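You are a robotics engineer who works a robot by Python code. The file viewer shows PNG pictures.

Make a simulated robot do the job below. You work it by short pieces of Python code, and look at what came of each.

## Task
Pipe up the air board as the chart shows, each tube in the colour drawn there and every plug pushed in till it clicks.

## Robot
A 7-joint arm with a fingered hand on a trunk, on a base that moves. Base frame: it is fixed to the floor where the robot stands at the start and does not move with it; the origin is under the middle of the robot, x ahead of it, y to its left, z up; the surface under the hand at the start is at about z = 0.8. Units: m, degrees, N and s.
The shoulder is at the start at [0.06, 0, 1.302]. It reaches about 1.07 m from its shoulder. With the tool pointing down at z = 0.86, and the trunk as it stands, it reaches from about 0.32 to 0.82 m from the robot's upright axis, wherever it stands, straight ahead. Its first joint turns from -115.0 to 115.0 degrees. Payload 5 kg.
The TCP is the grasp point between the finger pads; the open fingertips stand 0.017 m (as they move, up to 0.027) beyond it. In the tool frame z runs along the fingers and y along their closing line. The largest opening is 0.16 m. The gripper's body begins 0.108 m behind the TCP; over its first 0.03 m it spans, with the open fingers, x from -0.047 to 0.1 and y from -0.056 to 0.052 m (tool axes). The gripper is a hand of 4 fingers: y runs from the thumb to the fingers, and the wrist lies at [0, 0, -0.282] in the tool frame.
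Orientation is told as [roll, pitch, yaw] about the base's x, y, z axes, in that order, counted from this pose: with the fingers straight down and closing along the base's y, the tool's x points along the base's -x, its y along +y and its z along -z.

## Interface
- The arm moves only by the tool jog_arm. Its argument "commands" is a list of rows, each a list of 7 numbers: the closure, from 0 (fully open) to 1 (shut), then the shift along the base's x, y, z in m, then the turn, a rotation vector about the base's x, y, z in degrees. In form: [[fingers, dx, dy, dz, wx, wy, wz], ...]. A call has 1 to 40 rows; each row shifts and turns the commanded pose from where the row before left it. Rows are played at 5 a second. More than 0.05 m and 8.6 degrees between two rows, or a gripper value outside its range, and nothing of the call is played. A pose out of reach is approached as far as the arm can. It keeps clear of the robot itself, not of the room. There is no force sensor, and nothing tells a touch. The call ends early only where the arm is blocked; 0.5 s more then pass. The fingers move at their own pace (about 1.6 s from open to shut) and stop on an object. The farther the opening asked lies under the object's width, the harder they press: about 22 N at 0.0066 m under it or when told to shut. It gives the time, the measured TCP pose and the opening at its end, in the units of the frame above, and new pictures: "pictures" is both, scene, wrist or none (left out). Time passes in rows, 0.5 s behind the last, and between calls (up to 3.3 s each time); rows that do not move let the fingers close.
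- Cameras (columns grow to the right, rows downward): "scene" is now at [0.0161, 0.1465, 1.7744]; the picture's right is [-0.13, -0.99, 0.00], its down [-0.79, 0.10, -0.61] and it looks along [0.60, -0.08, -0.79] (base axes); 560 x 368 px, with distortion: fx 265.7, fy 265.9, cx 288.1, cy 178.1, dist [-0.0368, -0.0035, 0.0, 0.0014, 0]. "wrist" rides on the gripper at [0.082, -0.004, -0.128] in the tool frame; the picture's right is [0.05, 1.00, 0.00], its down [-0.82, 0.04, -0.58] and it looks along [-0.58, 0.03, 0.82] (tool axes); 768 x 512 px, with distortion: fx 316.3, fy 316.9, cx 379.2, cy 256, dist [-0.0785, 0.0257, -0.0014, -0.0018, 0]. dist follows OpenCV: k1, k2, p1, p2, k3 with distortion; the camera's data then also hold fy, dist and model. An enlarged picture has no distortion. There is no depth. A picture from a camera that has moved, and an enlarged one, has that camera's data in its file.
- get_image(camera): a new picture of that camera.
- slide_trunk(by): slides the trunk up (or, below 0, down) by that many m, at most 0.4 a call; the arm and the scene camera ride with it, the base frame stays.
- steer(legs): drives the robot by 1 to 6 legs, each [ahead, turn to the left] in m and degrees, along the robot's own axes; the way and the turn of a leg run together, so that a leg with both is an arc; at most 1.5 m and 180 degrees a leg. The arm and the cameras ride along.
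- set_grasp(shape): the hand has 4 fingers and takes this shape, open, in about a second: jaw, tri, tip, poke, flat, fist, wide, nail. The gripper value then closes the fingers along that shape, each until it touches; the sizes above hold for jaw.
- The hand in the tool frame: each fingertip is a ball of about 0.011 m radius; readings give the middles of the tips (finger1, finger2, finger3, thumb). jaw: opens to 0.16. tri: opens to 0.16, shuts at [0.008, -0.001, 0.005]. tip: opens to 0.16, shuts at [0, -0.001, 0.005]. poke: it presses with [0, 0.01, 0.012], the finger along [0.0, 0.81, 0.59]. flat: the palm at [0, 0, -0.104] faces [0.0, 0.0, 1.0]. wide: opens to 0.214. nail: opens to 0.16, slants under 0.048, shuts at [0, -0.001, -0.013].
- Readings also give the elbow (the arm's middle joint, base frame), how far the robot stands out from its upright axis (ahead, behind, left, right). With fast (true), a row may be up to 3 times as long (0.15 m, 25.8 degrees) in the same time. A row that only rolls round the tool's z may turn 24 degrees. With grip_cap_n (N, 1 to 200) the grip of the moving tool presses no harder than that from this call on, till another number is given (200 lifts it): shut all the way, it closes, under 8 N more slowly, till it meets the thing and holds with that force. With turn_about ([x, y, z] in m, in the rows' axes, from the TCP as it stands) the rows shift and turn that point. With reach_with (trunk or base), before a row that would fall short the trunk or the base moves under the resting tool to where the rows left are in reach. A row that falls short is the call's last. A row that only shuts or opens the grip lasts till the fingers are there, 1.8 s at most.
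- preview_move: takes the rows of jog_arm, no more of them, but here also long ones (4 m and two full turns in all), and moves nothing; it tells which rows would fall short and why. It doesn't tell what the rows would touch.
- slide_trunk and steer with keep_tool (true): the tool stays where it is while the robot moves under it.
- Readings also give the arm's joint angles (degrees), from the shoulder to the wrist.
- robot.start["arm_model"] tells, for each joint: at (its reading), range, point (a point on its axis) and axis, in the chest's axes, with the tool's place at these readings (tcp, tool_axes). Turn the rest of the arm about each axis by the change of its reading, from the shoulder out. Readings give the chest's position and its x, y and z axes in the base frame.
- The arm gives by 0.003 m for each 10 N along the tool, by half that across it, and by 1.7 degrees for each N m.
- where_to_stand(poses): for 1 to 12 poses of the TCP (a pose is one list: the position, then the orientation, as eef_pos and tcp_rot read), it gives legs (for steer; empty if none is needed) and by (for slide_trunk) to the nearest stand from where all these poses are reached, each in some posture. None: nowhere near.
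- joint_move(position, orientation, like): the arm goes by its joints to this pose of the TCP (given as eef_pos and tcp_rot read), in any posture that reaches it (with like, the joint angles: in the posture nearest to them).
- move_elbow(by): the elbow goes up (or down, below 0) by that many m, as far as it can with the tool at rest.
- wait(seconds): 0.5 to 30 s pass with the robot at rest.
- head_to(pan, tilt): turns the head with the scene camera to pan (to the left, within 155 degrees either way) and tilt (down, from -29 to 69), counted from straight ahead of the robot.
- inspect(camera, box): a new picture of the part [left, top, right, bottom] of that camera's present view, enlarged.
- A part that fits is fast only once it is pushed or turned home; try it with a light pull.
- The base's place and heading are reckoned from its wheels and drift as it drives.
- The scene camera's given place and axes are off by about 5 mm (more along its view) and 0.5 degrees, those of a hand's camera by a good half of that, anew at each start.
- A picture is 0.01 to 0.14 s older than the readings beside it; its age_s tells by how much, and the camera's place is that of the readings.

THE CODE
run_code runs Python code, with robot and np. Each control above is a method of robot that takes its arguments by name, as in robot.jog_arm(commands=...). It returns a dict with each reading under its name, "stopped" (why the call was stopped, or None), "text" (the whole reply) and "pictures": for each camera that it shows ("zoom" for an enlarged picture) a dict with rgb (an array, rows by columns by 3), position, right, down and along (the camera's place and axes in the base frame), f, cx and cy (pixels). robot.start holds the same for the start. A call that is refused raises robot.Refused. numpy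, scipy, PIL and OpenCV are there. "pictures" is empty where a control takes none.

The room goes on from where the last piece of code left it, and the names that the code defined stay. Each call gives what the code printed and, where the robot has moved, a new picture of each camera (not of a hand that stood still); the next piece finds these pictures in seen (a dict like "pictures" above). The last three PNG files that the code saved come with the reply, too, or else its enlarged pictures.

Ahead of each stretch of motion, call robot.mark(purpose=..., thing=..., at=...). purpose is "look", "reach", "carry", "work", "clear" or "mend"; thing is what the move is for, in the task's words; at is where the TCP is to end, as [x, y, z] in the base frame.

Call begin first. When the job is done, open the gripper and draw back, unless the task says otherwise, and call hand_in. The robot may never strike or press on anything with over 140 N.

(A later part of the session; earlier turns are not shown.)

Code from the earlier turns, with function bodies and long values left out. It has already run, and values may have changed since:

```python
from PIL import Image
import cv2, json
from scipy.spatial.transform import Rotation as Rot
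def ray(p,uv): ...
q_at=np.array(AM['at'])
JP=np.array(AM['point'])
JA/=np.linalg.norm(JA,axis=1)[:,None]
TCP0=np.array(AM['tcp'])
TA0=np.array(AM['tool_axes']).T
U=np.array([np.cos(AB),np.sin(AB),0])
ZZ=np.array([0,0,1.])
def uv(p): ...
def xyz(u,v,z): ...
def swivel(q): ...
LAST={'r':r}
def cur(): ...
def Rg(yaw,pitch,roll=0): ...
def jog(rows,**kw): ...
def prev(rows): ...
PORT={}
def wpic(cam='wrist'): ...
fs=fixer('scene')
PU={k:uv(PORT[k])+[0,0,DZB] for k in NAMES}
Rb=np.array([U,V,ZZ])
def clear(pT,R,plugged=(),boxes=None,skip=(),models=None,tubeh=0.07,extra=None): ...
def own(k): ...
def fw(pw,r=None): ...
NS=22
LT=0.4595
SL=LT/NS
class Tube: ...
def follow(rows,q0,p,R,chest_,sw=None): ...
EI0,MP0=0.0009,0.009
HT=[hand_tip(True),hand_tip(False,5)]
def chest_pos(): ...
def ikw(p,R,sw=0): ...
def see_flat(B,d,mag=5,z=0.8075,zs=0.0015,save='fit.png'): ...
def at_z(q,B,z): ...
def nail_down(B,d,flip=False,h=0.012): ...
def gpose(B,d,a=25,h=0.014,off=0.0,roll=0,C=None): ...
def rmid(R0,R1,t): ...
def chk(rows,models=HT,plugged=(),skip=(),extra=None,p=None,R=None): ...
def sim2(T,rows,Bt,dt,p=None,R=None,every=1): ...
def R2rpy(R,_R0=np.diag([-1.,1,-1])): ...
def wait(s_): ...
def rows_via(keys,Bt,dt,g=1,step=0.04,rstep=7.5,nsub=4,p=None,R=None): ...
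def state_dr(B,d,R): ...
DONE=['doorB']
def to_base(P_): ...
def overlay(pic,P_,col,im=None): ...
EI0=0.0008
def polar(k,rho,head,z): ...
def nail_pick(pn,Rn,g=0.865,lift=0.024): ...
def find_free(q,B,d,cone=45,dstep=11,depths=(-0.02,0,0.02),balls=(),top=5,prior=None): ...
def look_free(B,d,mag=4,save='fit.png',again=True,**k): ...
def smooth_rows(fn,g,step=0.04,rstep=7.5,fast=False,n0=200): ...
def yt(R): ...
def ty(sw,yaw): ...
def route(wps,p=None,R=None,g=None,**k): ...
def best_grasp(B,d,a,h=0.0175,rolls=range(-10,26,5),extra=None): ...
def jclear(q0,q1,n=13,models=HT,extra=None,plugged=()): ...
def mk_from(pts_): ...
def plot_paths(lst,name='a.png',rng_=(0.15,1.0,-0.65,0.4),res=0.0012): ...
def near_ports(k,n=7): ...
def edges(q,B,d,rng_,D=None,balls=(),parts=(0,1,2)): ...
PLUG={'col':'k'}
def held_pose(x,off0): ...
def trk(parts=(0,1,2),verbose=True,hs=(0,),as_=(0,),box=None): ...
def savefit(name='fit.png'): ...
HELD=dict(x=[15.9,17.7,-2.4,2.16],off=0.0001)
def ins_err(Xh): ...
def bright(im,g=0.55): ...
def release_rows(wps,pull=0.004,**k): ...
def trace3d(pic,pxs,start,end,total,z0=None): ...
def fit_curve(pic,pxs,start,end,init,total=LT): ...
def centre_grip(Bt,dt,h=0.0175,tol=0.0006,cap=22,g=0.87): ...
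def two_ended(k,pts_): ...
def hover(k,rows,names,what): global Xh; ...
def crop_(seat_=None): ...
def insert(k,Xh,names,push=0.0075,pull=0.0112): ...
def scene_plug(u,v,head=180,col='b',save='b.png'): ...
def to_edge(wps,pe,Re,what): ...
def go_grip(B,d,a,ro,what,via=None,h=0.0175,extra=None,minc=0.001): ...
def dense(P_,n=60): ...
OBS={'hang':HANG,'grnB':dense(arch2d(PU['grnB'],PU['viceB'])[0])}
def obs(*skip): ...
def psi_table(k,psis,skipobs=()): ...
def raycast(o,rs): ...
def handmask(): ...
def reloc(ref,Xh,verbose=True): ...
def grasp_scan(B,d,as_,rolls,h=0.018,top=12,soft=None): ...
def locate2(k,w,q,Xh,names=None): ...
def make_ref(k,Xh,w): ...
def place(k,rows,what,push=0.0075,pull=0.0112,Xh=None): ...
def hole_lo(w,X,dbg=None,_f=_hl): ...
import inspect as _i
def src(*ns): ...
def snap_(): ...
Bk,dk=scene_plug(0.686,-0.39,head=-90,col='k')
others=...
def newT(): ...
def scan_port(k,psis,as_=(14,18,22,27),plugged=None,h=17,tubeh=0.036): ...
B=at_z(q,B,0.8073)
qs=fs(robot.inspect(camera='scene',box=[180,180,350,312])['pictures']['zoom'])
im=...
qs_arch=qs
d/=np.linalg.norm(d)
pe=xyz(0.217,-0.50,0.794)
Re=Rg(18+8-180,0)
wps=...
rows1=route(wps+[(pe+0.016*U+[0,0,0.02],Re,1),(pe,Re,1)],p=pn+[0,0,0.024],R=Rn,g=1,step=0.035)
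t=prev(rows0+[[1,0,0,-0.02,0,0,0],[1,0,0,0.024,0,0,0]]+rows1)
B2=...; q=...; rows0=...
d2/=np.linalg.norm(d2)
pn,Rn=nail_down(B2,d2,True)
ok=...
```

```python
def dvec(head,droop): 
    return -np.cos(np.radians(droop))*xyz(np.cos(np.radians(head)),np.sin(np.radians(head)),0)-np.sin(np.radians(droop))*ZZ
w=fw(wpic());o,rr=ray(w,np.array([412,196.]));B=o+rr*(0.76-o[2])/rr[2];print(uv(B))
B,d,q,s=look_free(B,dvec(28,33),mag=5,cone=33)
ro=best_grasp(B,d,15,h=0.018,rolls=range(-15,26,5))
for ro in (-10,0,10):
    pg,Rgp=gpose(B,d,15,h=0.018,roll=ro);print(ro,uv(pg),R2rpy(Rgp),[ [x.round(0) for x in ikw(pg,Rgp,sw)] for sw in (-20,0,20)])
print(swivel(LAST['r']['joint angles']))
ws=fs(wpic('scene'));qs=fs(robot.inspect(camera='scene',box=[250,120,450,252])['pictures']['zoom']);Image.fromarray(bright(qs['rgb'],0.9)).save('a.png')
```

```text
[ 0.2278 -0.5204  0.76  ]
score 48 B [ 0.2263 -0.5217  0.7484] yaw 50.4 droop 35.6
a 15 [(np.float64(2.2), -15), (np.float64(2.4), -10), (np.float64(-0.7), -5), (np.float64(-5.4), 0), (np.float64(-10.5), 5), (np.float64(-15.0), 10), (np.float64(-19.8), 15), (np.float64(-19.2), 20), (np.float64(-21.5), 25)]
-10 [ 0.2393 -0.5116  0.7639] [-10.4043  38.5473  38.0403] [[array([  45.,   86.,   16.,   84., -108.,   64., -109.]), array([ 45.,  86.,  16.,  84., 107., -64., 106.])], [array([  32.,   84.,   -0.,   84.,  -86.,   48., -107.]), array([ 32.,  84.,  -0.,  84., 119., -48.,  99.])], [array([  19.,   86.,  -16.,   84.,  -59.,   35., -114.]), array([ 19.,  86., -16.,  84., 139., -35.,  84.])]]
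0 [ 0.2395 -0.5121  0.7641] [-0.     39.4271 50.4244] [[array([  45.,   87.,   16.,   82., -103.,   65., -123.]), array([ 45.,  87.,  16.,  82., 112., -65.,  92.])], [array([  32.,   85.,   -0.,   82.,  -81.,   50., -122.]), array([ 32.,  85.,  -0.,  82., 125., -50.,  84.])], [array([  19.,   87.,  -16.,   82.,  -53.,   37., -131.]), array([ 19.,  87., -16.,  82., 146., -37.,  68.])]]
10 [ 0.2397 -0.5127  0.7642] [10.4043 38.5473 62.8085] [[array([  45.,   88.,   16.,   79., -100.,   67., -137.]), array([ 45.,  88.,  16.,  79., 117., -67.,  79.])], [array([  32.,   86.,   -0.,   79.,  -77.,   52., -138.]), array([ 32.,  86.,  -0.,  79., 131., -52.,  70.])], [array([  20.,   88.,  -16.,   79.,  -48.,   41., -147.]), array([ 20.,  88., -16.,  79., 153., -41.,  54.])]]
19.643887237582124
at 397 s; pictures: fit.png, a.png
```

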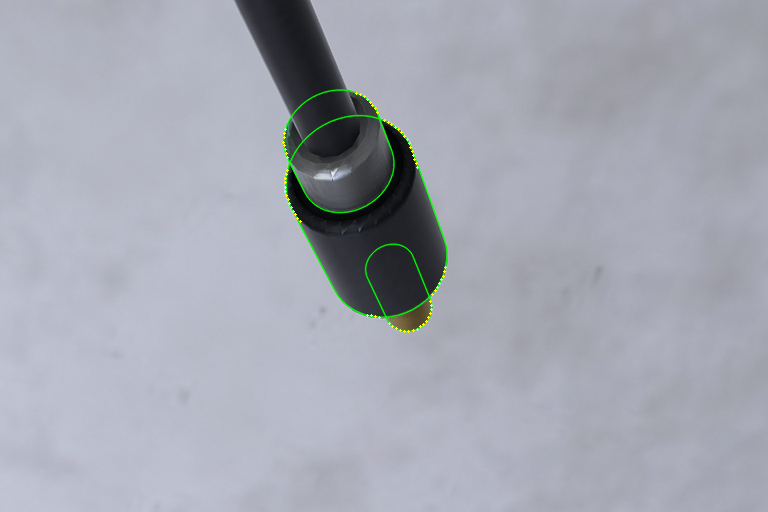

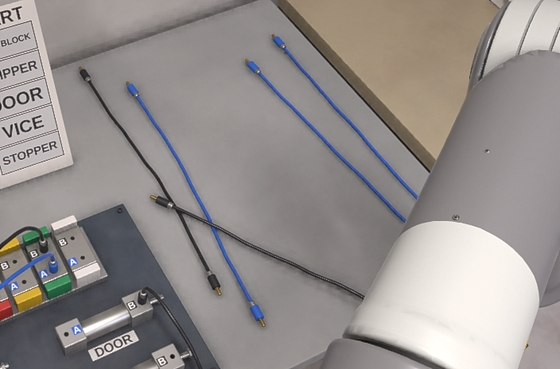

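```python
grasp_scan(B,d,(12,15,18,21),range(-25,6,3),top=16)
print()
for a in (15,18):
  for ro in (-19,-16,-13,-10,-7):
    pg,Rgp=gpose(B,d,a,h=0.018,roll=ro);print(a,ro,clear(uv(pg),Rgp,models=HT))
```

```text
(np.float64(11.1), 21, -16, 'f3', 'table', 'psi 19', 'tilt 35')
(np.float64(9.4), 21, -13, 'thumb', 'table', 'psi 22', 'tilt 34')
(np.float64(9.0), 21, -19, 'f3', 'table', 'psi 17', 'tilt 35')
(np.float64(6.9), 18, -13, 'thumb', 'table', 'psi 21', 'tilt 37')
(np.float64(6.8), 21, -22, 'f3', 'table', 'psi 14', 'tilt 36')
(np.float64(6.4), 21, -10, 'thumb', 'table', 'psi 24', 'tilt 34')
(np.float64(6.2), 18, -16, 'f3', 'table', 'psi 19', 'tilt 37')
(np.float64(4.7), 21, -25, 'f3', 'table', 'psi 12', 'tilt 36')
(np.float64(4.2), 18, -10, 'thumb', 'table', 'psi 24', 'tilt 37')
(np.float64(4.0), 18, -19, 'f3', 'table', 'psi 16', 'tilt 38')
(np.float64(3.8), 21, -7, 'thumb', 'table', 'psi 27', 'tilt 34')
(np.float64(3.6), 15, -13, 'f3', 'table', 'psi 21', 'tilt 40')
(np.float64(2.4), 15, -10, 'thumb', 'table', 'psi 24', 'tilt 40')
(np.float64(2.1), 18, -7, 'thumb', 'table', 'psi 26', 'tilt 37')
(np.float64(2.0), 18, -22, 'f3', 'table', 'psi 14', 'tilt 38')
(np.float64(1.8), 21, -4, 'thumb', 'table', 'psi 29', 'tilt 34')

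15 -19 (np.float64(-0.00048596098355327237), 'f3', 'table')
15 -16 (np.float64(0.0015141917355095819), 'f3', 'table')
15 -13 (np.float64(0.0035829942950413186), 'f3', 'table')
15 -10 (np.float64(0.0024338038475677534), 'thumb', 'table')
15 -7 (np.float64(0.0005053509822510768), 'thumb', 'table')
18 -19 (np.float64(0.0040440647120217246), 'f3', 'table')
18 -16 (np.float64(0.00615785052140864), 'f3', 'table')
18 -13 (np.float64(0.006941030325807642), 'thumb', 'table')
18 -10 (np.float64(0.004229316427269354), 'thumb', 'table')
18 -7 (np.float64(0.0021120017346725225), 'thumb', 'table')
at 397 s; pictures: none, as the robot has not moved
```

```python
A_,RO_=16.5,-13
pg,Rgp=gpose(B,d,A_,h=0.018,roll=RO_);sw,yw=yt(Rgp);p,R=cur();print(sw,yw,yt(R))
y0=yt(R)[1];yw=y0+(yw-y0)%360
pa=pg+0.03*Rgp[:,0]
wps=[(xyz(0.205,-0.505,0.84),(sw*0.05,y0+20),0.35),(xyz(0.195,-0.515,0.85),(sw*0.3,y0+95),0.6),(xyz(0.205,-0.52,0.825),(sw*0.8,yw-22),0.7),(pa,(sw,yw),0.76)]
rows=route(wps,step=0.03,rstep=8);t=prev(rows)
tube=dense(np.array([uv(B),uv(B-0.05*d),[0.305,-0.468,0.803],[0.4,-0.41,0.803]]))
c=chk(rows,extra=tube)
print(follow(rows,LAST['r']['joint angles'],p,R,chest_pos()).round(0)[::3])
if 'every row' in t and c>0.002:
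    robot.mark(purpose='reach',thing='black plug, end-on grip',at=list(map(float,pg)))
    jog(rows,grip_cap_n=12)
    B,d,q,s=look_free(B,d,mag=5,cone=22,depths=(-0.008,0,0.008))
```

```text
[-0.5588  0.3724] 39.21604912974074 (array([-0.0023,  0.0047]), np.float64(-153.9))
26 rows: every row is in reach
fingertips at the last pose, as now bent (base frame): [[0.267, -0.341, 0.787], [0.302, -0.362, 0.759], [0.309, -0.321, 0.748], [0.425, -0.494, 0.795]]
29 32 35 32 30 29 27 26 25 23 17 15 19 17 12 2 2 6 14 26 33 43 45 40 26 19 ('f3', 'tube')
[[  39.   72.  -18.   97.   47.   23.  -42.    1.]
 [  41.   66.  -16.  101.   38.   20.  -57.    1.]
 [  41.   65.  -14.  102.   28.   17.  -70.    1.]
 [  40.   65.  -14.  103.   18.   14.  -81.    1.]
 [  37.   65.  -15.  103.    8.   12.  -91.    1.]
 [  31.   67.  -19.  103.   -1.   11. -100.    1.]
 [  24.   71.  -23.  102.  -10.   11. -108.    1.]
 [  17.   76.  -27.   99.  -19.   13. -116.    1.]
 [  11.   85.  -29.   92.  -28.   19. -124.    1.]]
t 403.2 stop None uvz [ 0.2163 -0.5158  0.7807] rot [-13.5, 36.4, 34.4] open 0.0394 q [9.5, 87.1, -29.0, 90.8, -29.8, 20.6, -124.4] chest [0.0027, 0.0014, 1.3589]
score 69 B [ 0.2288 -0.5185  0.746 ] yaw 50.4 droop 35.3
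at 403 s; pictures: scene, wrist, fit.png
```

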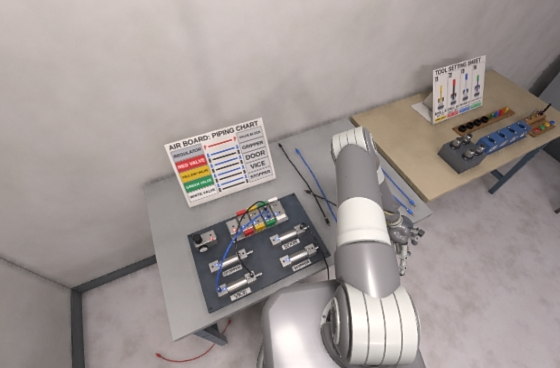

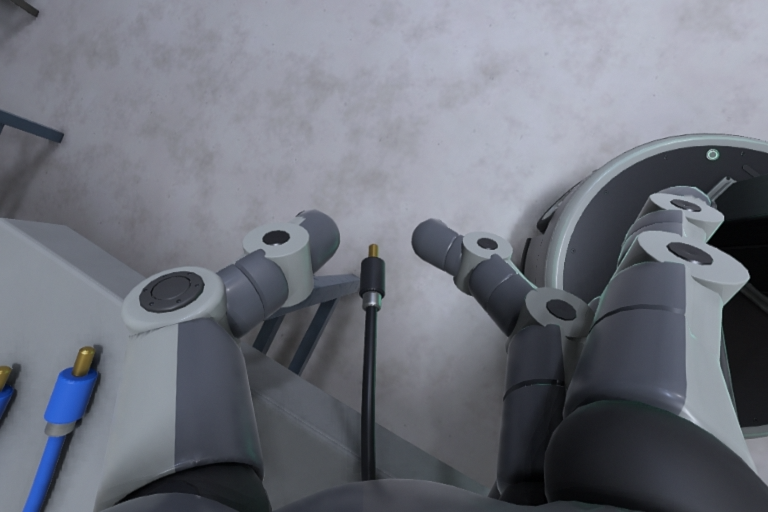

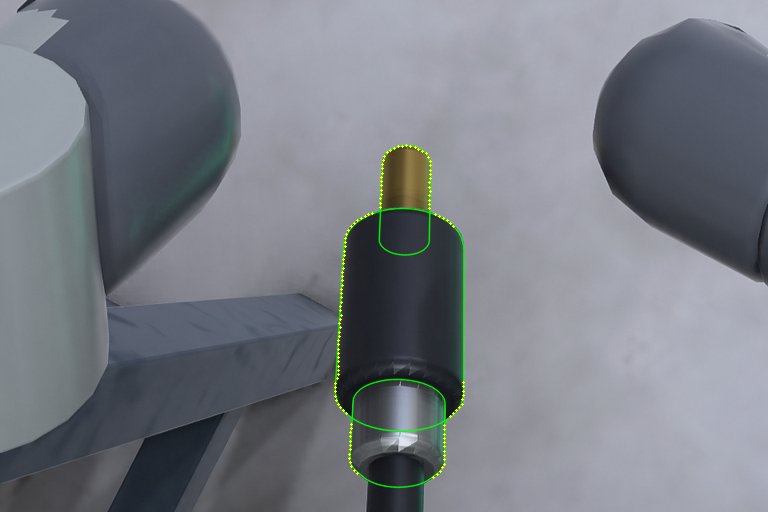

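```python
s_=_i.getsource(edges).replace("<24)","<PLUG.get('dark',24))")
exec(s_,globals())
PLUG['dark']=38
B,d,q,s=look_free(B,d,mag=5,cone=11,depths=(0,))
print(best_grasp(B,d,A_,h=0.018,rolls=range(-19,-6,3)))
pg,Rgp=gpose(B,d,A_,h=0.018,roll=RO_);p,R=cur()
rows=route([(pg,Rgp,0.86)],step=0.012);print(chk(rows))
if s>85:
    res=go_grip(B,d,A_,RO_,'black plug, end-on grip',via=lambda pg,Rgp:[(0.5*p+0.5*pg,rmid(R,Rgp,0.5),0.82)],h=0.018,minc=0.0)
```

```text
score 113 B [ 0.2288 -0.5184  0.7463] yaw 50.4 droop 35.5
a 16.5 [(np.float64(-1.4), -19), (np.float64(0.6), -16), (np.float64(2.6), -13), (np.float64(0.7), -10), (np.float64(-1.2), -7)]
-13
28 18 7 2 ('f3', 'table')
0.0026175315923222617
2 rows: every row is in reach
fingertips at the last pose, as now bent (base frame): [[0.29, -0.332, 0.767], [0.365, -0.392, 0.752], [0.328, -0.301, 0.732], [0.407, -0.435, 0.765]]
18 2 ('f3', 'table')
[   9.   89.  -27.   86.  -30.   25. -125.    1.]
t 404.1 stop None uvz [ 0.2412 -0.5099  0.7625] rot [-13.1, 36.7, 34.8] open 0.0256 q [9.0, 89.3, -27.2, 86.2, -30.2, 25.0, -125.1] chest [0.0024, 0.0014, 1.359]
t 404.1 sc 116 a 16.1 skew -0.3 h 17.46 off -0.93 y -0.29 open 0.0256
t 404.8 stop None uvz [ 0.2421 -0.5104  0.7611] rot [-13.2, 36.5, 35.1] open 0.0204 q [9.0, 89.2, -27.2, 86.3, -30.2, 24.5, -125.0] chest [0.0025, 0.0014, 1.3589]
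t 404.8 sc 116 a 16.8 skew -1.0 h 18.10 off -0.30 y 0.79 open 0.0204
t 406.1 stop None uvz [ 0.2424 -0.5102  0.7614] rot [-13.0, 36.3, 35.2] open 0.0099 q [9.0, 89.1, -27.2, 86.4, -30.2, 24.3, -125.0] chest [0.0025, 0.0015, 1.3589]
t 406.1 sc 67 n [29, 40, 15] h 17.27 a 16.3 skew -2.9 y 2.31
at 406 s; pictures: scene, wrist, fit.png
```

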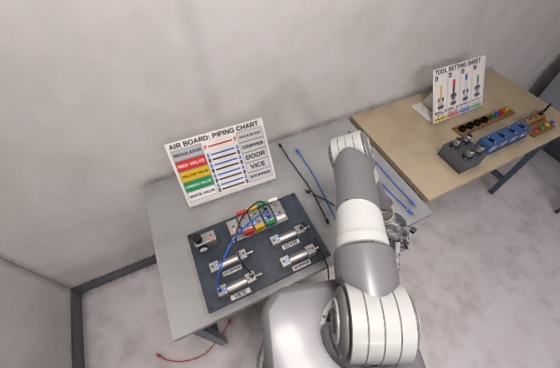

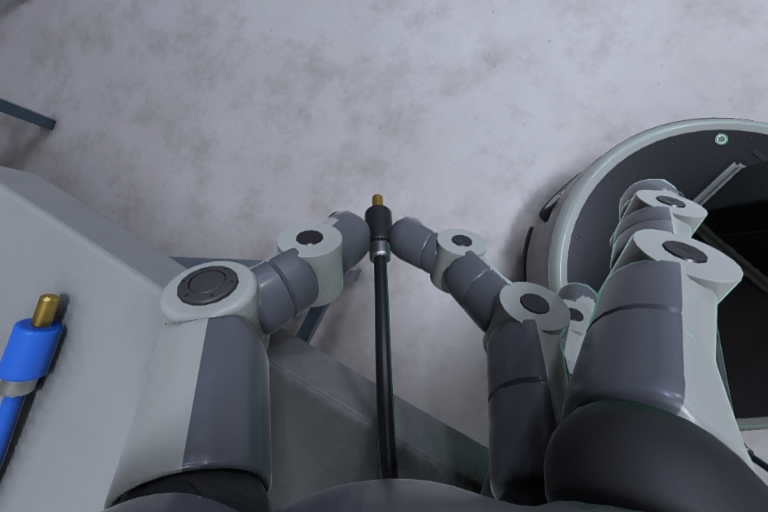

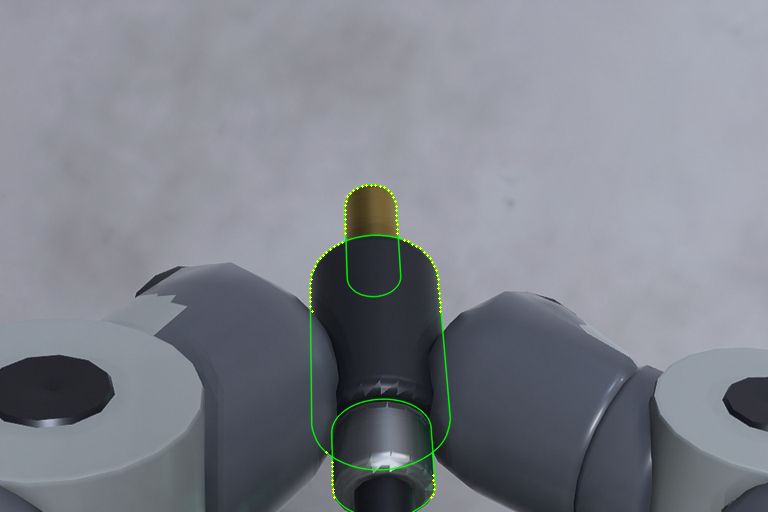

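```python
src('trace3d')
pk=np.array([(476,106),(460,102),(430,115),(400,140),(370,185),(350,240),(342,300),(350,350),(375,395),(400,425)])/1.7
pb=np.array([(492,149),(470,155),(430,182),(390,218),(345,270),(310,325),(280,390),(262,450),(255,495)])/1.7
up=np.array([0,0,0.03])
ck=fit_curve(qs_arch,pk,PU['grnB']+up,PU['viceB']+up,OBS['grnB'][5:-5:10]+np.array([0.02,0.03,-0.01]))
cb=fit_curve(qs_arch,pb,PU['grnA']+up,PU['viceA']+up,OBS['grnA'][5:-5:10])
print(ck[::2].round(3));print(cb[::2].round(3))
im=overlay(qs_arch,dense(ck)[::2],(0,255,0),im=bright(qs_arch['rgb'],0.8).copy());im=overlay(qs_arch,dense(cb)[::2],(255,255,0),im=im)
Image.fromarray(cv2.resize(im,None,fx=1.7,fy=1.7,interpolation=cv2.INTER_CUBIC)).save('a.png')
```

```text
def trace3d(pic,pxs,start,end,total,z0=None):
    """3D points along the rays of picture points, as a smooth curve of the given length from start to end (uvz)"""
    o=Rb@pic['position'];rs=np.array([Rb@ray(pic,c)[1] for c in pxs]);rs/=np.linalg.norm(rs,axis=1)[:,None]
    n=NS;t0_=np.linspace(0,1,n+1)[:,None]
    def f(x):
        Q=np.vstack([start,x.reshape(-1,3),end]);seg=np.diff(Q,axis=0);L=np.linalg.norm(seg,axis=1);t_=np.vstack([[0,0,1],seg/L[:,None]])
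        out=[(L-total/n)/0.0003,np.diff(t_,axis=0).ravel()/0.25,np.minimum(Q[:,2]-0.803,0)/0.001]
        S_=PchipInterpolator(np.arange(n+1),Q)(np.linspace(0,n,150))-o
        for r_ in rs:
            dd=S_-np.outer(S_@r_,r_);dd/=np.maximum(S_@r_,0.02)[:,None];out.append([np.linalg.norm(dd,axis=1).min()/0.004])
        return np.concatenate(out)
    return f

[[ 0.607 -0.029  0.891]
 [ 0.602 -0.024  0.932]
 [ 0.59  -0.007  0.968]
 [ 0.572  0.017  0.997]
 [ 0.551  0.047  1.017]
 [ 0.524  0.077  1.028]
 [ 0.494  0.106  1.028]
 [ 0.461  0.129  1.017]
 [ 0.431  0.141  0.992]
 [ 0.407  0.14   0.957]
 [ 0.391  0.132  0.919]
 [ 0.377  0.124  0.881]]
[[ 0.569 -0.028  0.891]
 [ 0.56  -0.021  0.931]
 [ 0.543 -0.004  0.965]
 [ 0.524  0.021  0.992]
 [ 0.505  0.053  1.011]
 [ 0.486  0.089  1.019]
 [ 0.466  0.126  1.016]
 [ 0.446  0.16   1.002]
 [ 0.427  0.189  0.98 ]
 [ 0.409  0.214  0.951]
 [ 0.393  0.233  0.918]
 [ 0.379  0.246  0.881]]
at 406 s; pictures: a.png
```

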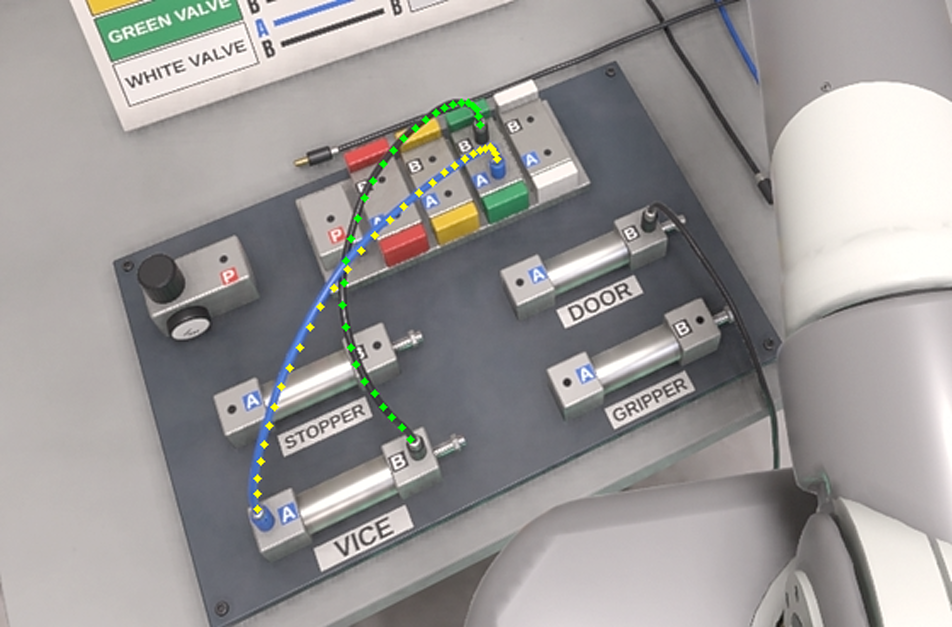

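```python
OBS['grnB']=dense(ck);OBS['grnA']=dense(cb)
B,d=HELD['B'],HELD['d'];p,R=cur();k0=state_dr(B,d,R);print(uv(B),k0[1:])
Bf,df=scene_plug(0.645,-0.245,head=40,col='k')
lay=np.array([[0.305,-0.47,0.804],[0.40,-0.415,0.803],[0.52,-0.335,0.806],uv(Bf-0.03*df),uv(Bf)])
def trial(keys,k='whtB',mk=None,step=0.04,rstep=7.5):
    rows=rows_via([k0]+keys,HELD['Bt'],HELD['dt'],step=step,rstep=rstep);print(len(rows),'rows')
    chk(rows,skip=own(k),extra=obs(),plugged=DONE)
    T=mk() if mk else mk_from(lay);P_=sim2(T,rows,HELD['Bt'],HELD['dt']);return rows,P_
hv=PORT['whtB']+[0,0,0.023]
keys1=[(xyz(0.235,-0.515,0.83),30,38,5),(xyz(0.27,-0.46,0.98),22,60,45),(xyz(0.37,-0.30,1.02),-15,80,65),(xyz(0.53,-0.13,0.98),-55,88,80),(hv+[0,0,0.03],-66,90,85),(hv,-67,90,85)]
rows1,P1=trial(keys1)
print(follow(rows1,LAST['r']['joint angles'],p,R,chest_pos()).round(0)[::3])
plot_paths([(P1,(255,0,0))]+[(o,(0,0,255)) for o in others]+[(v,(0,160,0)) for v in OBS.values()])
```

```text
[ 0.2296 -0.5188  0.7461] (np.float64(36.16288478442532), np.float64(35.29100851249551), np.float64(-14.979558027425725))
B [ 0.6485 -0.2506  0.8073] yaw -128.8
24 rows
12 29 50 72 95 118 142 165 185 199 209 210 181 153 131 115 96 83 54 19 -1 -6 -6 -8 ('f3', 'tube')
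hinge mNm [  6.  11.  13.  13.  15.  15.  15.  15.  13.  10.   8.   7.   5.   4.   2.   0.  -2.  -3.  -6.  -8. -10. -10. -11. -13. -13.]
other [  1.   1.  -1.  -2.  -4.  -6.  -9. -11. -12. -11. -12. -14. -14. -14. -15. -15. -14. -14. -13. -11.  -9.  -6.  -3.  -1.  -1.]
end [ 0.644 -0.248  0.807] [ 1.   -0.05 -0.  ] top [ 0.546 -0.106  0.981]
[[  12.   86.  -25.   86.  -32.   28. -131.    1.]
 [  23.   70.  -15.   89.  -39.   47. -165.    1.]
 [  64.   66.   38.   94.  -88.   82. -172.    0.]
 [  79.   69.   61.  100.  -90.   92. -172.    0.]
 [  86.   76.   74.  113.  -90.   85. -164.    1.]
 [  80.   81.   76.  122.  -97.   74. -130.    1.]
 [  66.   85.   75.  122. -111.   68.  -97.    1.]
 [  50.   92.   71.  112. -122.   67.  -80.    1.]]
at 406 s; pictures: b.png, a.png
```

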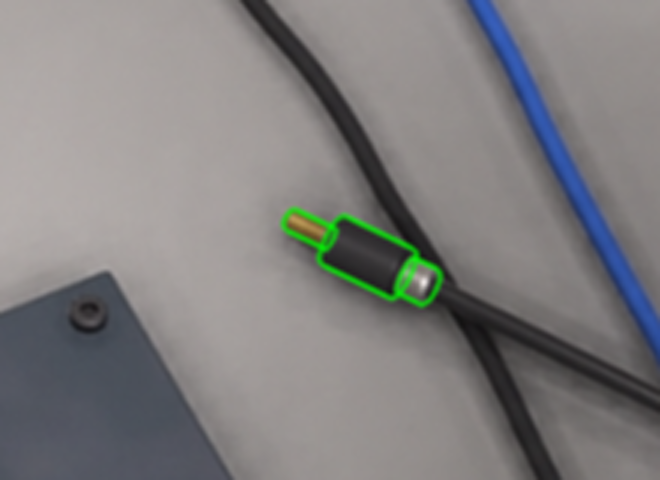

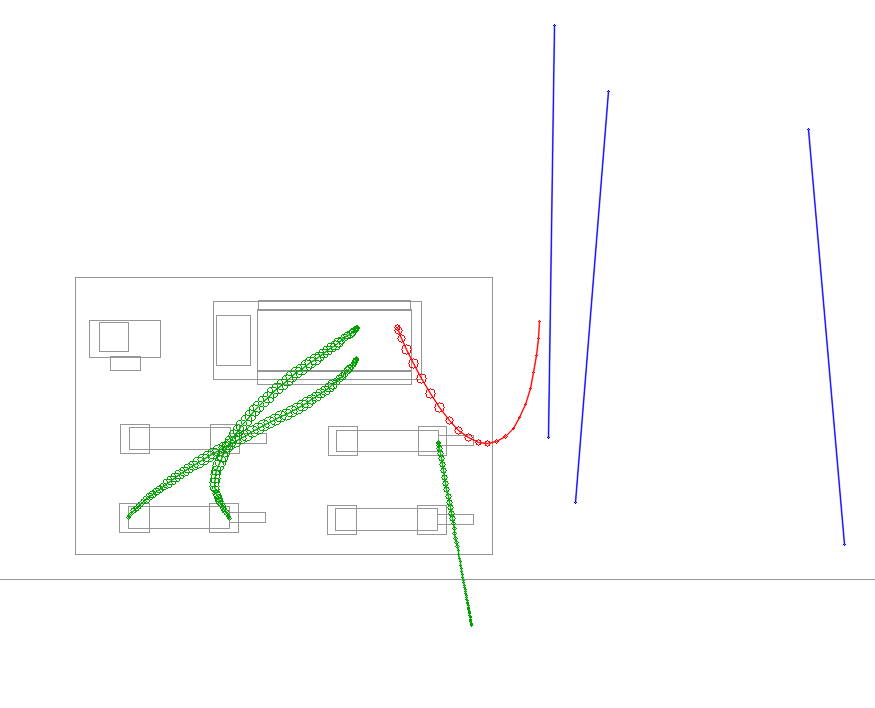

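```python
import time, os
print(os.cpu_count(), len(os.sched_getaffinity(0)))
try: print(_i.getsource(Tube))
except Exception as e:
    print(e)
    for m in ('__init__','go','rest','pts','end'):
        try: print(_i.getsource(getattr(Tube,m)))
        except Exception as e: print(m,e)
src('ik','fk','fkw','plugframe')
t0=time.time();T=mk_from(lay);t1=time.time();sim2(T,rows1,HELD['Bt'],HELD['dt']);t2=time.time();follow(rows1,LAST['r']['joint angles'],p,R,chest_pos());t3=time.time();chk(rows1,plugged=DONE);t4=time.time()
print(t1-t0,t2-t1,t3-t2,t4-t3,EI0,MP0,NS,SL,LT)
print([j['range'] for j in robot.start['arm_model']['joints']] if 'joints' in robot.start['arm_model'] else robot.start['arm_model'])
```

```text
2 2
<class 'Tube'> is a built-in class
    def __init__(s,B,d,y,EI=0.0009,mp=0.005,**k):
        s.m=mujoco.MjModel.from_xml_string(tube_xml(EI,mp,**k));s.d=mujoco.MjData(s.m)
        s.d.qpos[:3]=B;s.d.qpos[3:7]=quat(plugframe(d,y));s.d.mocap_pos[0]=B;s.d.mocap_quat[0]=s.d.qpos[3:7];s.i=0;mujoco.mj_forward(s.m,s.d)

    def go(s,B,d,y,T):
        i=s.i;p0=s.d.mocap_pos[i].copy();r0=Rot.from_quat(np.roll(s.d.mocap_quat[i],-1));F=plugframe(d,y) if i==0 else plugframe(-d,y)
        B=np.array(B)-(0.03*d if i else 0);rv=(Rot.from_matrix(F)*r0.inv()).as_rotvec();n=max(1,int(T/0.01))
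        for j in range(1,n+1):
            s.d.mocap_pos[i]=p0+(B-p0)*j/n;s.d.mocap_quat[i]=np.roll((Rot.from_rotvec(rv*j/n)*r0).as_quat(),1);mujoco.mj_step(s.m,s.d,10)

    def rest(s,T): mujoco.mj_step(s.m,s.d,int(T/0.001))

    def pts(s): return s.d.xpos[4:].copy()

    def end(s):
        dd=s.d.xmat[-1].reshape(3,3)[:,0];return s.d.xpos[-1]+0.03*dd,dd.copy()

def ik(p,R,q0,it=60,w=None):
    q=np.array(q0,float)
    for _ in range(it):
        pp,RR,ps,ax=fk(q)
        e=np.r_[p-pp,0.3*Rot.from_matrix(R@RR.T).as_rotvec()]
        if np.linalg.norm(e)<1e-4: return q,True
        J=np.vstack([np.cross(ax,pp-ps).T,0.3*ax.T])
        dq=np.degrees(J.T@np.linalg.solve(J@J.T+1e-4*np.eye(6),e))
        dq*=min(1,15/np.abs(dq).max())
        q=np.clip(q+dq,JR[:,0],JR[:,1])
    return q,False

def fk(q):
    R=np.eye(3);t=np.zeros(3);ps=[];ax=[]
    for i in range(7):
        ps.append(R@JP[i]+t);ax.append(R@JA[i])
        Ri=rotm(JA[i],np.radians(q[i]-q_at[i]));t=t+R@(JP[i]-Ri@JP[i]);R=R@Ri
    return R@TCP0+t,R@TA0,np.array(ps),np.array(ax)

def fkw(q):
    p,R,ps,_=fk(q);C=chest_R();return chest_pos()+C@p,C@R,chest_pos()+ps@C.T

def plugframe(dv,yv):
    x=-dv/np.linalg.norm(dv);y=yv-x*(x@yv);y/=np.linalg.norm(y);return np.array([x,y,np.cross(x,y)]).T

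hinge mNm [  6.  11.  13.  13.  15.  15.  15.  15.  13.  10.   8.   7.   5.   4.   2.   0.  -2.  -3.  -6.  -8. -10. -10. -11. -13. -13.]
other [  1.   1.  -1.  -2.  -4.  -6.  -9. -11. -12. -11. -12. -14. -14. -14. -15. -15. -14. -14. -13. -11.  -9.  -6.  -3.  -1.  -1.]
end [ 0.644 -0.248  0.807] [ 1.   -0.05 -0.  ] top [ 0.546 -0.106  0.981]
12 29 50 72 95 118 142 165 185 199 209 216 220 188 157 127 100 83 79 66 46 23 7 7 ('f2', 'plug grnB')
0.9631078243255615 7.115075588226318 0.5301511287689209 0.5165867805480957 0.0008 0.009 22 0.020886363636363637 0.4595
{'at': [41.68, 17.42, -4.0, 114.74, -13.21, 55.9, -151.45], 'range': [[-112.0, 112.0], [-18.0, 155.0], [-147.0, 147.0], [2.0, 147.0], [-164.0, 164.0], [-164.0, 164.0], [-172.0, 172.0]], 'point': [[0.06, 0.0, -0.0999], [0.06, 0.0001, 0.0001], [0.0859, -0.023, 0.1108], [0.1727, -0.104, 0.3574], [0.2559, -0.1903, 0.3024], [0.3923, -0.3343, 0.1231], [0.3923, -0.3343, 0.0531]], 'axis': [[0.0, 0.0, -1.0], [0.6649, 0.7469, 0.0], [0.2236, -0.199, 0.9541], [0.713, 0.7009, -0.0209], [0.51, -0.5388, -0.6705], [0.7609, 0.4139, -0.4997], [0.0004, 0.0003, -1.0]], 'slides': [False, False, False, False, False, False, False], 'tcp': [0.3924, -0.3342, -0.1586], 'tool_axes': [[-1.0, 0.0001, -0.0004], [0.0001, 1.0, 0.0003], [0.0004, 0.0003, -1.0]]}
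at 406 s; pictures: none, as the robot has not moved
```

```python
NR=16;LR=LT/NR
SOLID=np.array([[0.305,1.03,-0.71,0.447,0.70,0.8],[0.335,0.667,-0.191,0.309,0.7,0.812],[0.539,0.64,-0.094,0.14,0.7,0.862],[0.571,0.615,0.2075,0.2925,0.7,0.86],
 [0.456,0.491,0.085,0.256,0.7,0.848],[0.361,0.396,0.085,0.256,0.7,0.848],[0.453,0.488,-0.165,0.006,0.7,0.848],[0.359,0.394,-0.165,0.007,0.7,0.848],[-2,2,-2,2,-1,0.0]])
def sdf(X,rr=0.011):
    dd=np.maximum(SOLID[:,0::2]+rr-X[...,None,:],X[...,None,:]-SOLID[:,1::2]+rr);o=np.maximum(dd,0);no=np.linalg.norm(o,axis=-1);s=no+np.minimum(dd.max(-1),0)-rr
    i=s.argmin(-1);g=np.take_along_axis(o,i[...,None,None],-2)[...,0,:]*np.sign(X-0.5*(SOLID[i][...,0::2]+SOLID[i][...,1::2]));n=np.linalg.norm(g,axis=-1,keepdims=True)
    return s.min(-1),np.where(n>1e-9,g/np.maximum(n,1e-9),[0,0,1.])
class Rods:
    """quasi-static tubes (uvz), a batch; node 0 is a ghost, node 1 the held collar's end, the last node the far plug's nose (or a ghost in the port)"""
    def __init__(s,X,P,port=None,mu=0.8):
        s.X=np.repeat(X[None],P,0).copy();n=len(X);s.n=n;s.l=np.r_[LR,np.full(NR,LR),0.032];s.mu=np.broadcast_to(mu,(P,))[:,None];s.port=port
        D=(np.eye(n)[1:]-np.eye(n)[:-1]);s.D=D;Tm=D/s.l[:,None];C=Tm[1:]-Tm[:-1];k=np.full(n-2,EI0/LR);k[[0,-1]]*=2;s.k=k;s.K=C.T@(k[:,None]*C)
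        s.w=np.r_[0,0,np.full(NR-1,0.03*LR),0.015*LR+MP0/2,MP0/2]*9.81;s.r=np.r_[np.full(NR+1,0.003),0.007,0.007]
        s.f=np.arange(2,n if port is None else n-2);s.e=np.arange(1,n-1 if port is None else n-2);s.lam=np.zeros((P,len(s.e)));s.N=np.zeros((P,len(s.f)))
    def go(s,B,d,it=4,c=0.04):
        X=s.X;P=len(X);f=s.f;e=s.e;nf=len(f);ne=len(e);X0=X[:,f].copy();n1=B-0.03*d
        X[:,f]+=(n1-X[:,1])[:,None]*np.exp(-np.arange(1,nf+1)/2.5)[None,:,None];X[:,1]=n1;X[:,0]=n1+LR*d
        Df=s.D[e][:,f];ii=np.arange(nf)
        for _ in range(it):
            E=(X[:,1:]-X[:,:-1])[:,e];L=np.linalg.norm(E,axis=2);t=E/L[...,None];dx=X[:,f]-X0
            g=(s.K@X)[:,f]+c*dx;g[...,2]+=s.w[f];ph,nn=sdf(X[:,f]);ph=ph-s.r[f];act=(ph<0.0005)|((s.N>0)&(ph<0.002))
            kc=20.*act;s.N=np.clip(0.5*s.N+0.5*np.maximum(-20*ph,0),0,0.15)*act;dt_=dx-(dx*nn).sum(-1,keepdims=True)*nn;kf=s.mu*s.N/np.maximum(np.linalg.norm(dt_,axis=-1),0.0015)
            g+=(kc*np.minimum(ph,0.0))[...,None]*nn+kf[...,None]*dt_
            NN=nn[...,:,None]*nn[...,None,:];Bk_=(c+kf)[...,None,None]*np.eye(3)+(kc*(ph<0)+2*act-kf)[...,None,None]*NN
            H1=s.K[f][:,f]+np.einsum('ei,pe,ej->pij',Df,np.maximum(s.lam,0)/L,Df,optimize=True)
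            H=H1[:,:,None,:,None]*np.eye(3)[None,None,:,None,:];H[:,ii,:,ii,:]+=Bk_.transpose(1,0,2,3)
            J=(Df[None,:,:,None]*t[:,:,None,:]).reshape(P,ne,3*nf);A=np.zeros((P,3*nf+ne,3*nf+ne));A[:,:3*nf,:3*nf]=H.reshape(P,3*nf,3*nf);A[:,3*nf:,:3*nf]=J;A[:,:3*nf,3*nf:]=J.transpose(0,2,1);A[:,3*nf:,3*nf:]=-2e-4*np.eye(ne)
            sol=np.linalg.solve(A,np.concatenate([-g.reshape(P,-1),s.l[e]-L],1)[...,None])[...,0];st=sol[:,:3*nf].reshape(P,nf,3);s.lam=sol[:,3*nf:]
            st*=np.minimum(1,0.035/np.maximum(np.linalg.norm(st,axis=2).max(1),1e-9))[:,None,None]
            pen=np.minimum(np.maximum(ph,0)+(st*nn).sum(-1)+0.001,0)*(ph>0);X[:,f]+=st-pen[...,None]*nn
        t0=X[:,2]-X[:,1];t0/=np.linalg.norm(t0,axis=1,keepdims=True);cr=np.cross(-d,t0);sn=np.linalg.norm(cr,axis=1,keepdims=True)
        return cr*s.k[0]*np.arctan2(sn,(-d*t0).sum(1,keepdims=True))/np.maximum(sn,1e-6)*1e3
def rod_init(B,d,pts_,port=None):
    I=np.vstack([B-0.03*d,B-0.042*d,pts_]+([PU[port]+[0,0,0.045],PU[port]+[0,0,0.03]] if port else []));I=dense(I,200);s_=np.r_[0,np.cumsum(np.linalg.norm(np.diff(I,axis=0),axis=1))]
    ss=np.linspace(0,s_[-1],NR+1) if port else np.r_[np.arange(NR+1)*LR,LT+0.032]*s_[-1]/(LT+0.032)
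    Q=np.array([np.interp(ss,s_,I[:,j]) for j in range(3)]).T;X=np.vstack([Q[0]+LR*d,Q]+([Q[-1]-[0,0,0.032]] if port else []))
    T=Rods(X,1,port)
    for i in range(3): T.go(B[None],d[None],c=1.0)
    for i in range(8): M=T.go(B[None],d[None])
    return T.X[0].copy(),M[0]
def rod_run(X0,rows,Bt,dt,port=None,p=None,R=None,mu=0.8):
    if p is None: p,R=cur()
    T=Rods(X0,1,port,mu);o=[];Xs=[]
    for row in rows+[[1,0,0,0,0,0,0]]*2:
        p=p+np.array(row[1:4]);R=Rot.from_rotvec(row[4:7],degrees=True).as_matrix()@R;d_=Rb@R@dt;y=Rb@R[:,1];M=T.go((Rb@(p+R@Bt))[None],d_[None])[0];o.append((M@y,M@np.cross(-d_,y)));Xs.append(T.X[0].copy())
    o=np.array(o);print('hinge',o[:,0].round(0));print('other',o[:,1].round(0));print('end',Xs[-1][-1].round(3));return np.array(Xs)
X0,M=rod_init(uv(B),Rb@d,lay);print(M,X0[::3].round(3))
t0=time.time();Xs=rod_run(X0,rows1,HELD['Bt'],HELD['dt']);print(time.time()-t0)
T=Rods(X0,48);t0=time.time();T.go(np.repeat(uv(B)[None],48,0),np.repeat((Rb@d)[None],48,0));print(time.time()-t0)
plot_paths([(P1,(255,0,0)),(Xs[-1][1:],(0,0,0)),(X0[1:],(0,0,255))])
```

```text
[-1.6938  2.8337 -0.4305] [[ 0.23  -0.518  0.747]
 [ 0.291 -0.475  0.791]
 [ 0.362 -0.43   0.806]
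 [ 0.436 -0.386  0.804]
 [ 0.509 -0.341  0.802]
 [ 0.582 -0.295  0.803]
 [ 0.657 -0.245  0.805]]
hinge [  5.   8.  12.  14.  15.  16.  16.  15.  13.  10.   8.   6.   4.   3.   1.  -1.  -3.  -5.  -7.  -9. -10. -11. -11. -12. -12. -12.]
other [  1.   0.  -1.  -3.  -5.  -7.  -9. -12. -13. -13. -13. -14. -15. -15. -15. -15. -14. -14. -12. -11.  -8.  -6.  -4.  -3.  -2.  -2.]
end [ 0.649 -0.256  0.802]
0.20501160621643066
0.06867718696594238
at 406 s; pictures: a.png
```

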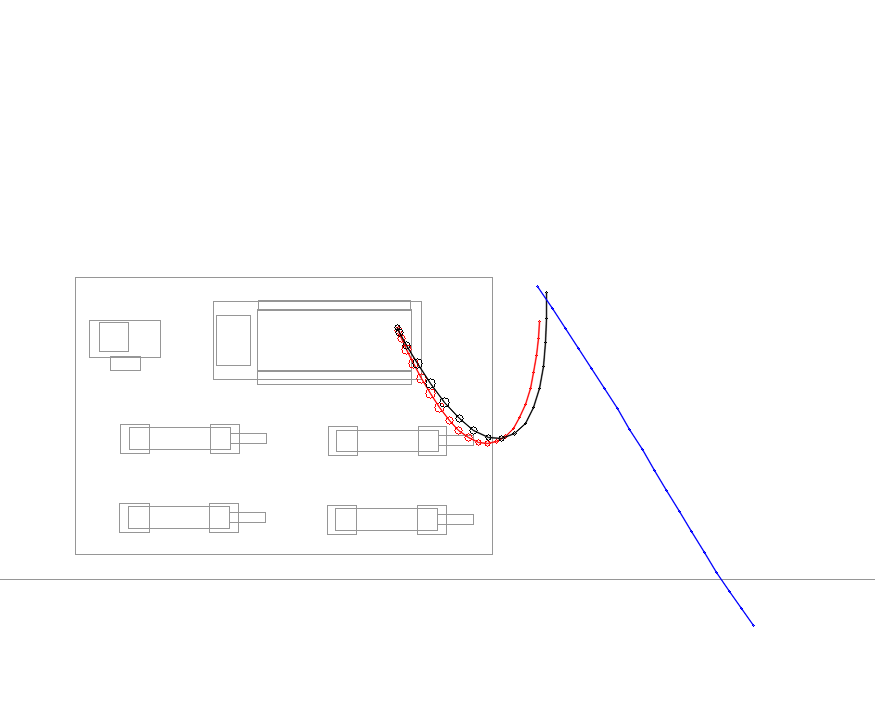

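```python
from scipy.interpolate import CubicSpline
from scipy.spatial import cKDTree
JK=np.array([[[0,-a[2],a[1]],[a[2],0,-a[0]],[-a[1],a[0],0]] for a in JA]);JK2=JK@JK
def fkb(q):
    th=np.radians(q-q_at);Ri=np.eye(3)+np.sin(th)[...,None,None]*JK+(1-np.cos(th))[...,None,None]*JK2
    R=np.repeat(np.eye(3)[None],len(q),0);t=np.zeros((len(q),3));ps=[];ax=[]
    for i in range(7):
        ps.append(R@JP[i]+t);ax.append(R@JA[i]);t=t+(R@(JP[i]-Ri[:,i]@JP[i])[...,None])[...,0];R=R@Ri[:,i]
    return R@TCP0+t,R@TA0,np.stack(ps,1),np.stack(ax,1)
def ikb(p,R,q,it=3):
    for _ in range(it):
        pp,RR,ps,ax=fkb(q);E=R@RR.transpose(0,2,1);e=np.c_[p-pp,0.15*np.c_[E[:,2,1]-E[:,1,2],E[:,0,2]-E[:,2,0],E[:,1,0]-E[:,0,1]]]
        J=np.concatenate([np.cross(ax,pp[:,None]-ps),0.3*ax],2);dq=np.degrees((J@np.linalg.solve(J.transpose(0,2,1)@J+1e-4*np.eye(6),e[...,None]))[...,0])
        q=q+dq*np.minimum(1,15/np.maximum(np.abs(dq).max(1),1e-9))[:,None]
    return q,np.linalg.norm(e,axis=1)
print([{k:(len(v),v[0].round(3)) for k,v in H.items()} for H in HT]);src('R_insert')
def cma(f,x0,sig,P=40,gens=60,state=None,seed=0,tmax=150,verbose=10):
    n=len(x0);mu=P//2;w=np.log(mu+0.5)-np.log(np.arange(1,mu+1));w/=w.sum();me=1/(w@w);cc=(4+me/n)/(n+4+2*me/n);cs=(me+2)/(n+me+5);c1=2/((n+1.3)**2+me);cm=min(1-c1,2*(me-2+1/me)/((n+2)**2+me))*1.5;ds=1+cs+2*max(0,np.sqrt((me-1)/(n+1))-1);chi=np.sqrt(n)*(1-1/(4*n))
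    S=state or dict(m=np.zeros(n),s=1.,C=np.eye(n),pc=np.zeros(n),ps=np.zeros(n),best=(1e18,x0),g=0,rng=np.random.default_rng(seed));t0=time.time()
    for g in range(gens):
        ev,Q=np.linalg.eigh(S['C']);sq=np.sqrt(np.maximum(ev,1e-12));Y=(S['rng'].standard_normal((P,n))*sq)@Q.T;Y[0]=0;Xp=x0+sig*(S['m']+S['s']*Y);c=f(Xp);c=np.where(np.isfinite(c),c,1e12);o=c.argsort()
        if c[o[0]]<S['best'][0]: S['best']=(c[o[0]],Xp[o[0]].copy())
        y=w@Y[o[:mu]];S['m']=S['m']+S['s']*y;S['ps']=(1-cs)*S['ps']+np.sqrt(cs*(2-cs)*me)*(Q@((Q.T@y)/sq));S['pc']=(1-cc)*S['pc']+np.sqrt(cc*(2-cc)*me)*y
        S['C']=(1-c1-cm)*S['C']+c1*np.outer(S['pc'],S['pc'])+cm*(Y[o[:mu]].T*w)@Y[o[:mu]];S['s']*=np.exp(cs/ds*(np.linalg.norm(S['ps'])/chi-1));S['g']+=1
        if verbose and S['g']%verbose==0: print(S['g'],'%.2f %.2f s %.2f'%(S['best'][0],np.median(c),S['s']),end=' | ')
        if time.time()-t0>tmax: break
    return S
```

```text
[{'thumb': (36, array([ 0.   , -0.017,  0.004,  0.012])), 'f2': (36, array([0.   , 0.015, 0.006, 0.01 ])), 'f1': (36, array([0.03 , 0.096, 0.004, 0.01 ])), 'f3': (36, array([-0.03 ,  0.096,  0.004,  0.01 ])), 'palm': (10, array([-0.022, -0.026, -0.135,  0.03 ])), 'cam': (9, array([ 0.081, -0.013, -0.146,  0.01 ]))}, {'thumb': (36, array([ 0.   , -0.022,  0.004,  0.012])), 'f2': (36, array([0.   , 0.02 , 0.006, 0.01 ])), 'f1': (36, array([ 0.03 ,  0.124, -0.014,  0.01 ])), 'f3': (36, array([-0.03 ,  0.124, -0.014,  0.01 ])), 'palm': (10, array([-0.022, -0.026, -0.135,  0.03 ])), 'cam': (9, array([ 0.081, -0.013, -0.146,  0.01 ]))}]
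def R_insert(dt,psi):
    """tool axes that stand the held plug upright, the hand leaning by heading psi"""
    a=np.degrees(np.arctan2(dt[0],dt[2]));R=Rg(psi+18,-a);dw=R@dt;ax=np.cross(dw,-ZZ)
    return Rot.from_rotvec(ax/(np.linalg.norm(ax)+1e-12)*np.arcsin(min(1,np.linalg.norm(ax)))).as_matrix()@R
at 406 s; pictures: none, as the robot has not moved
```

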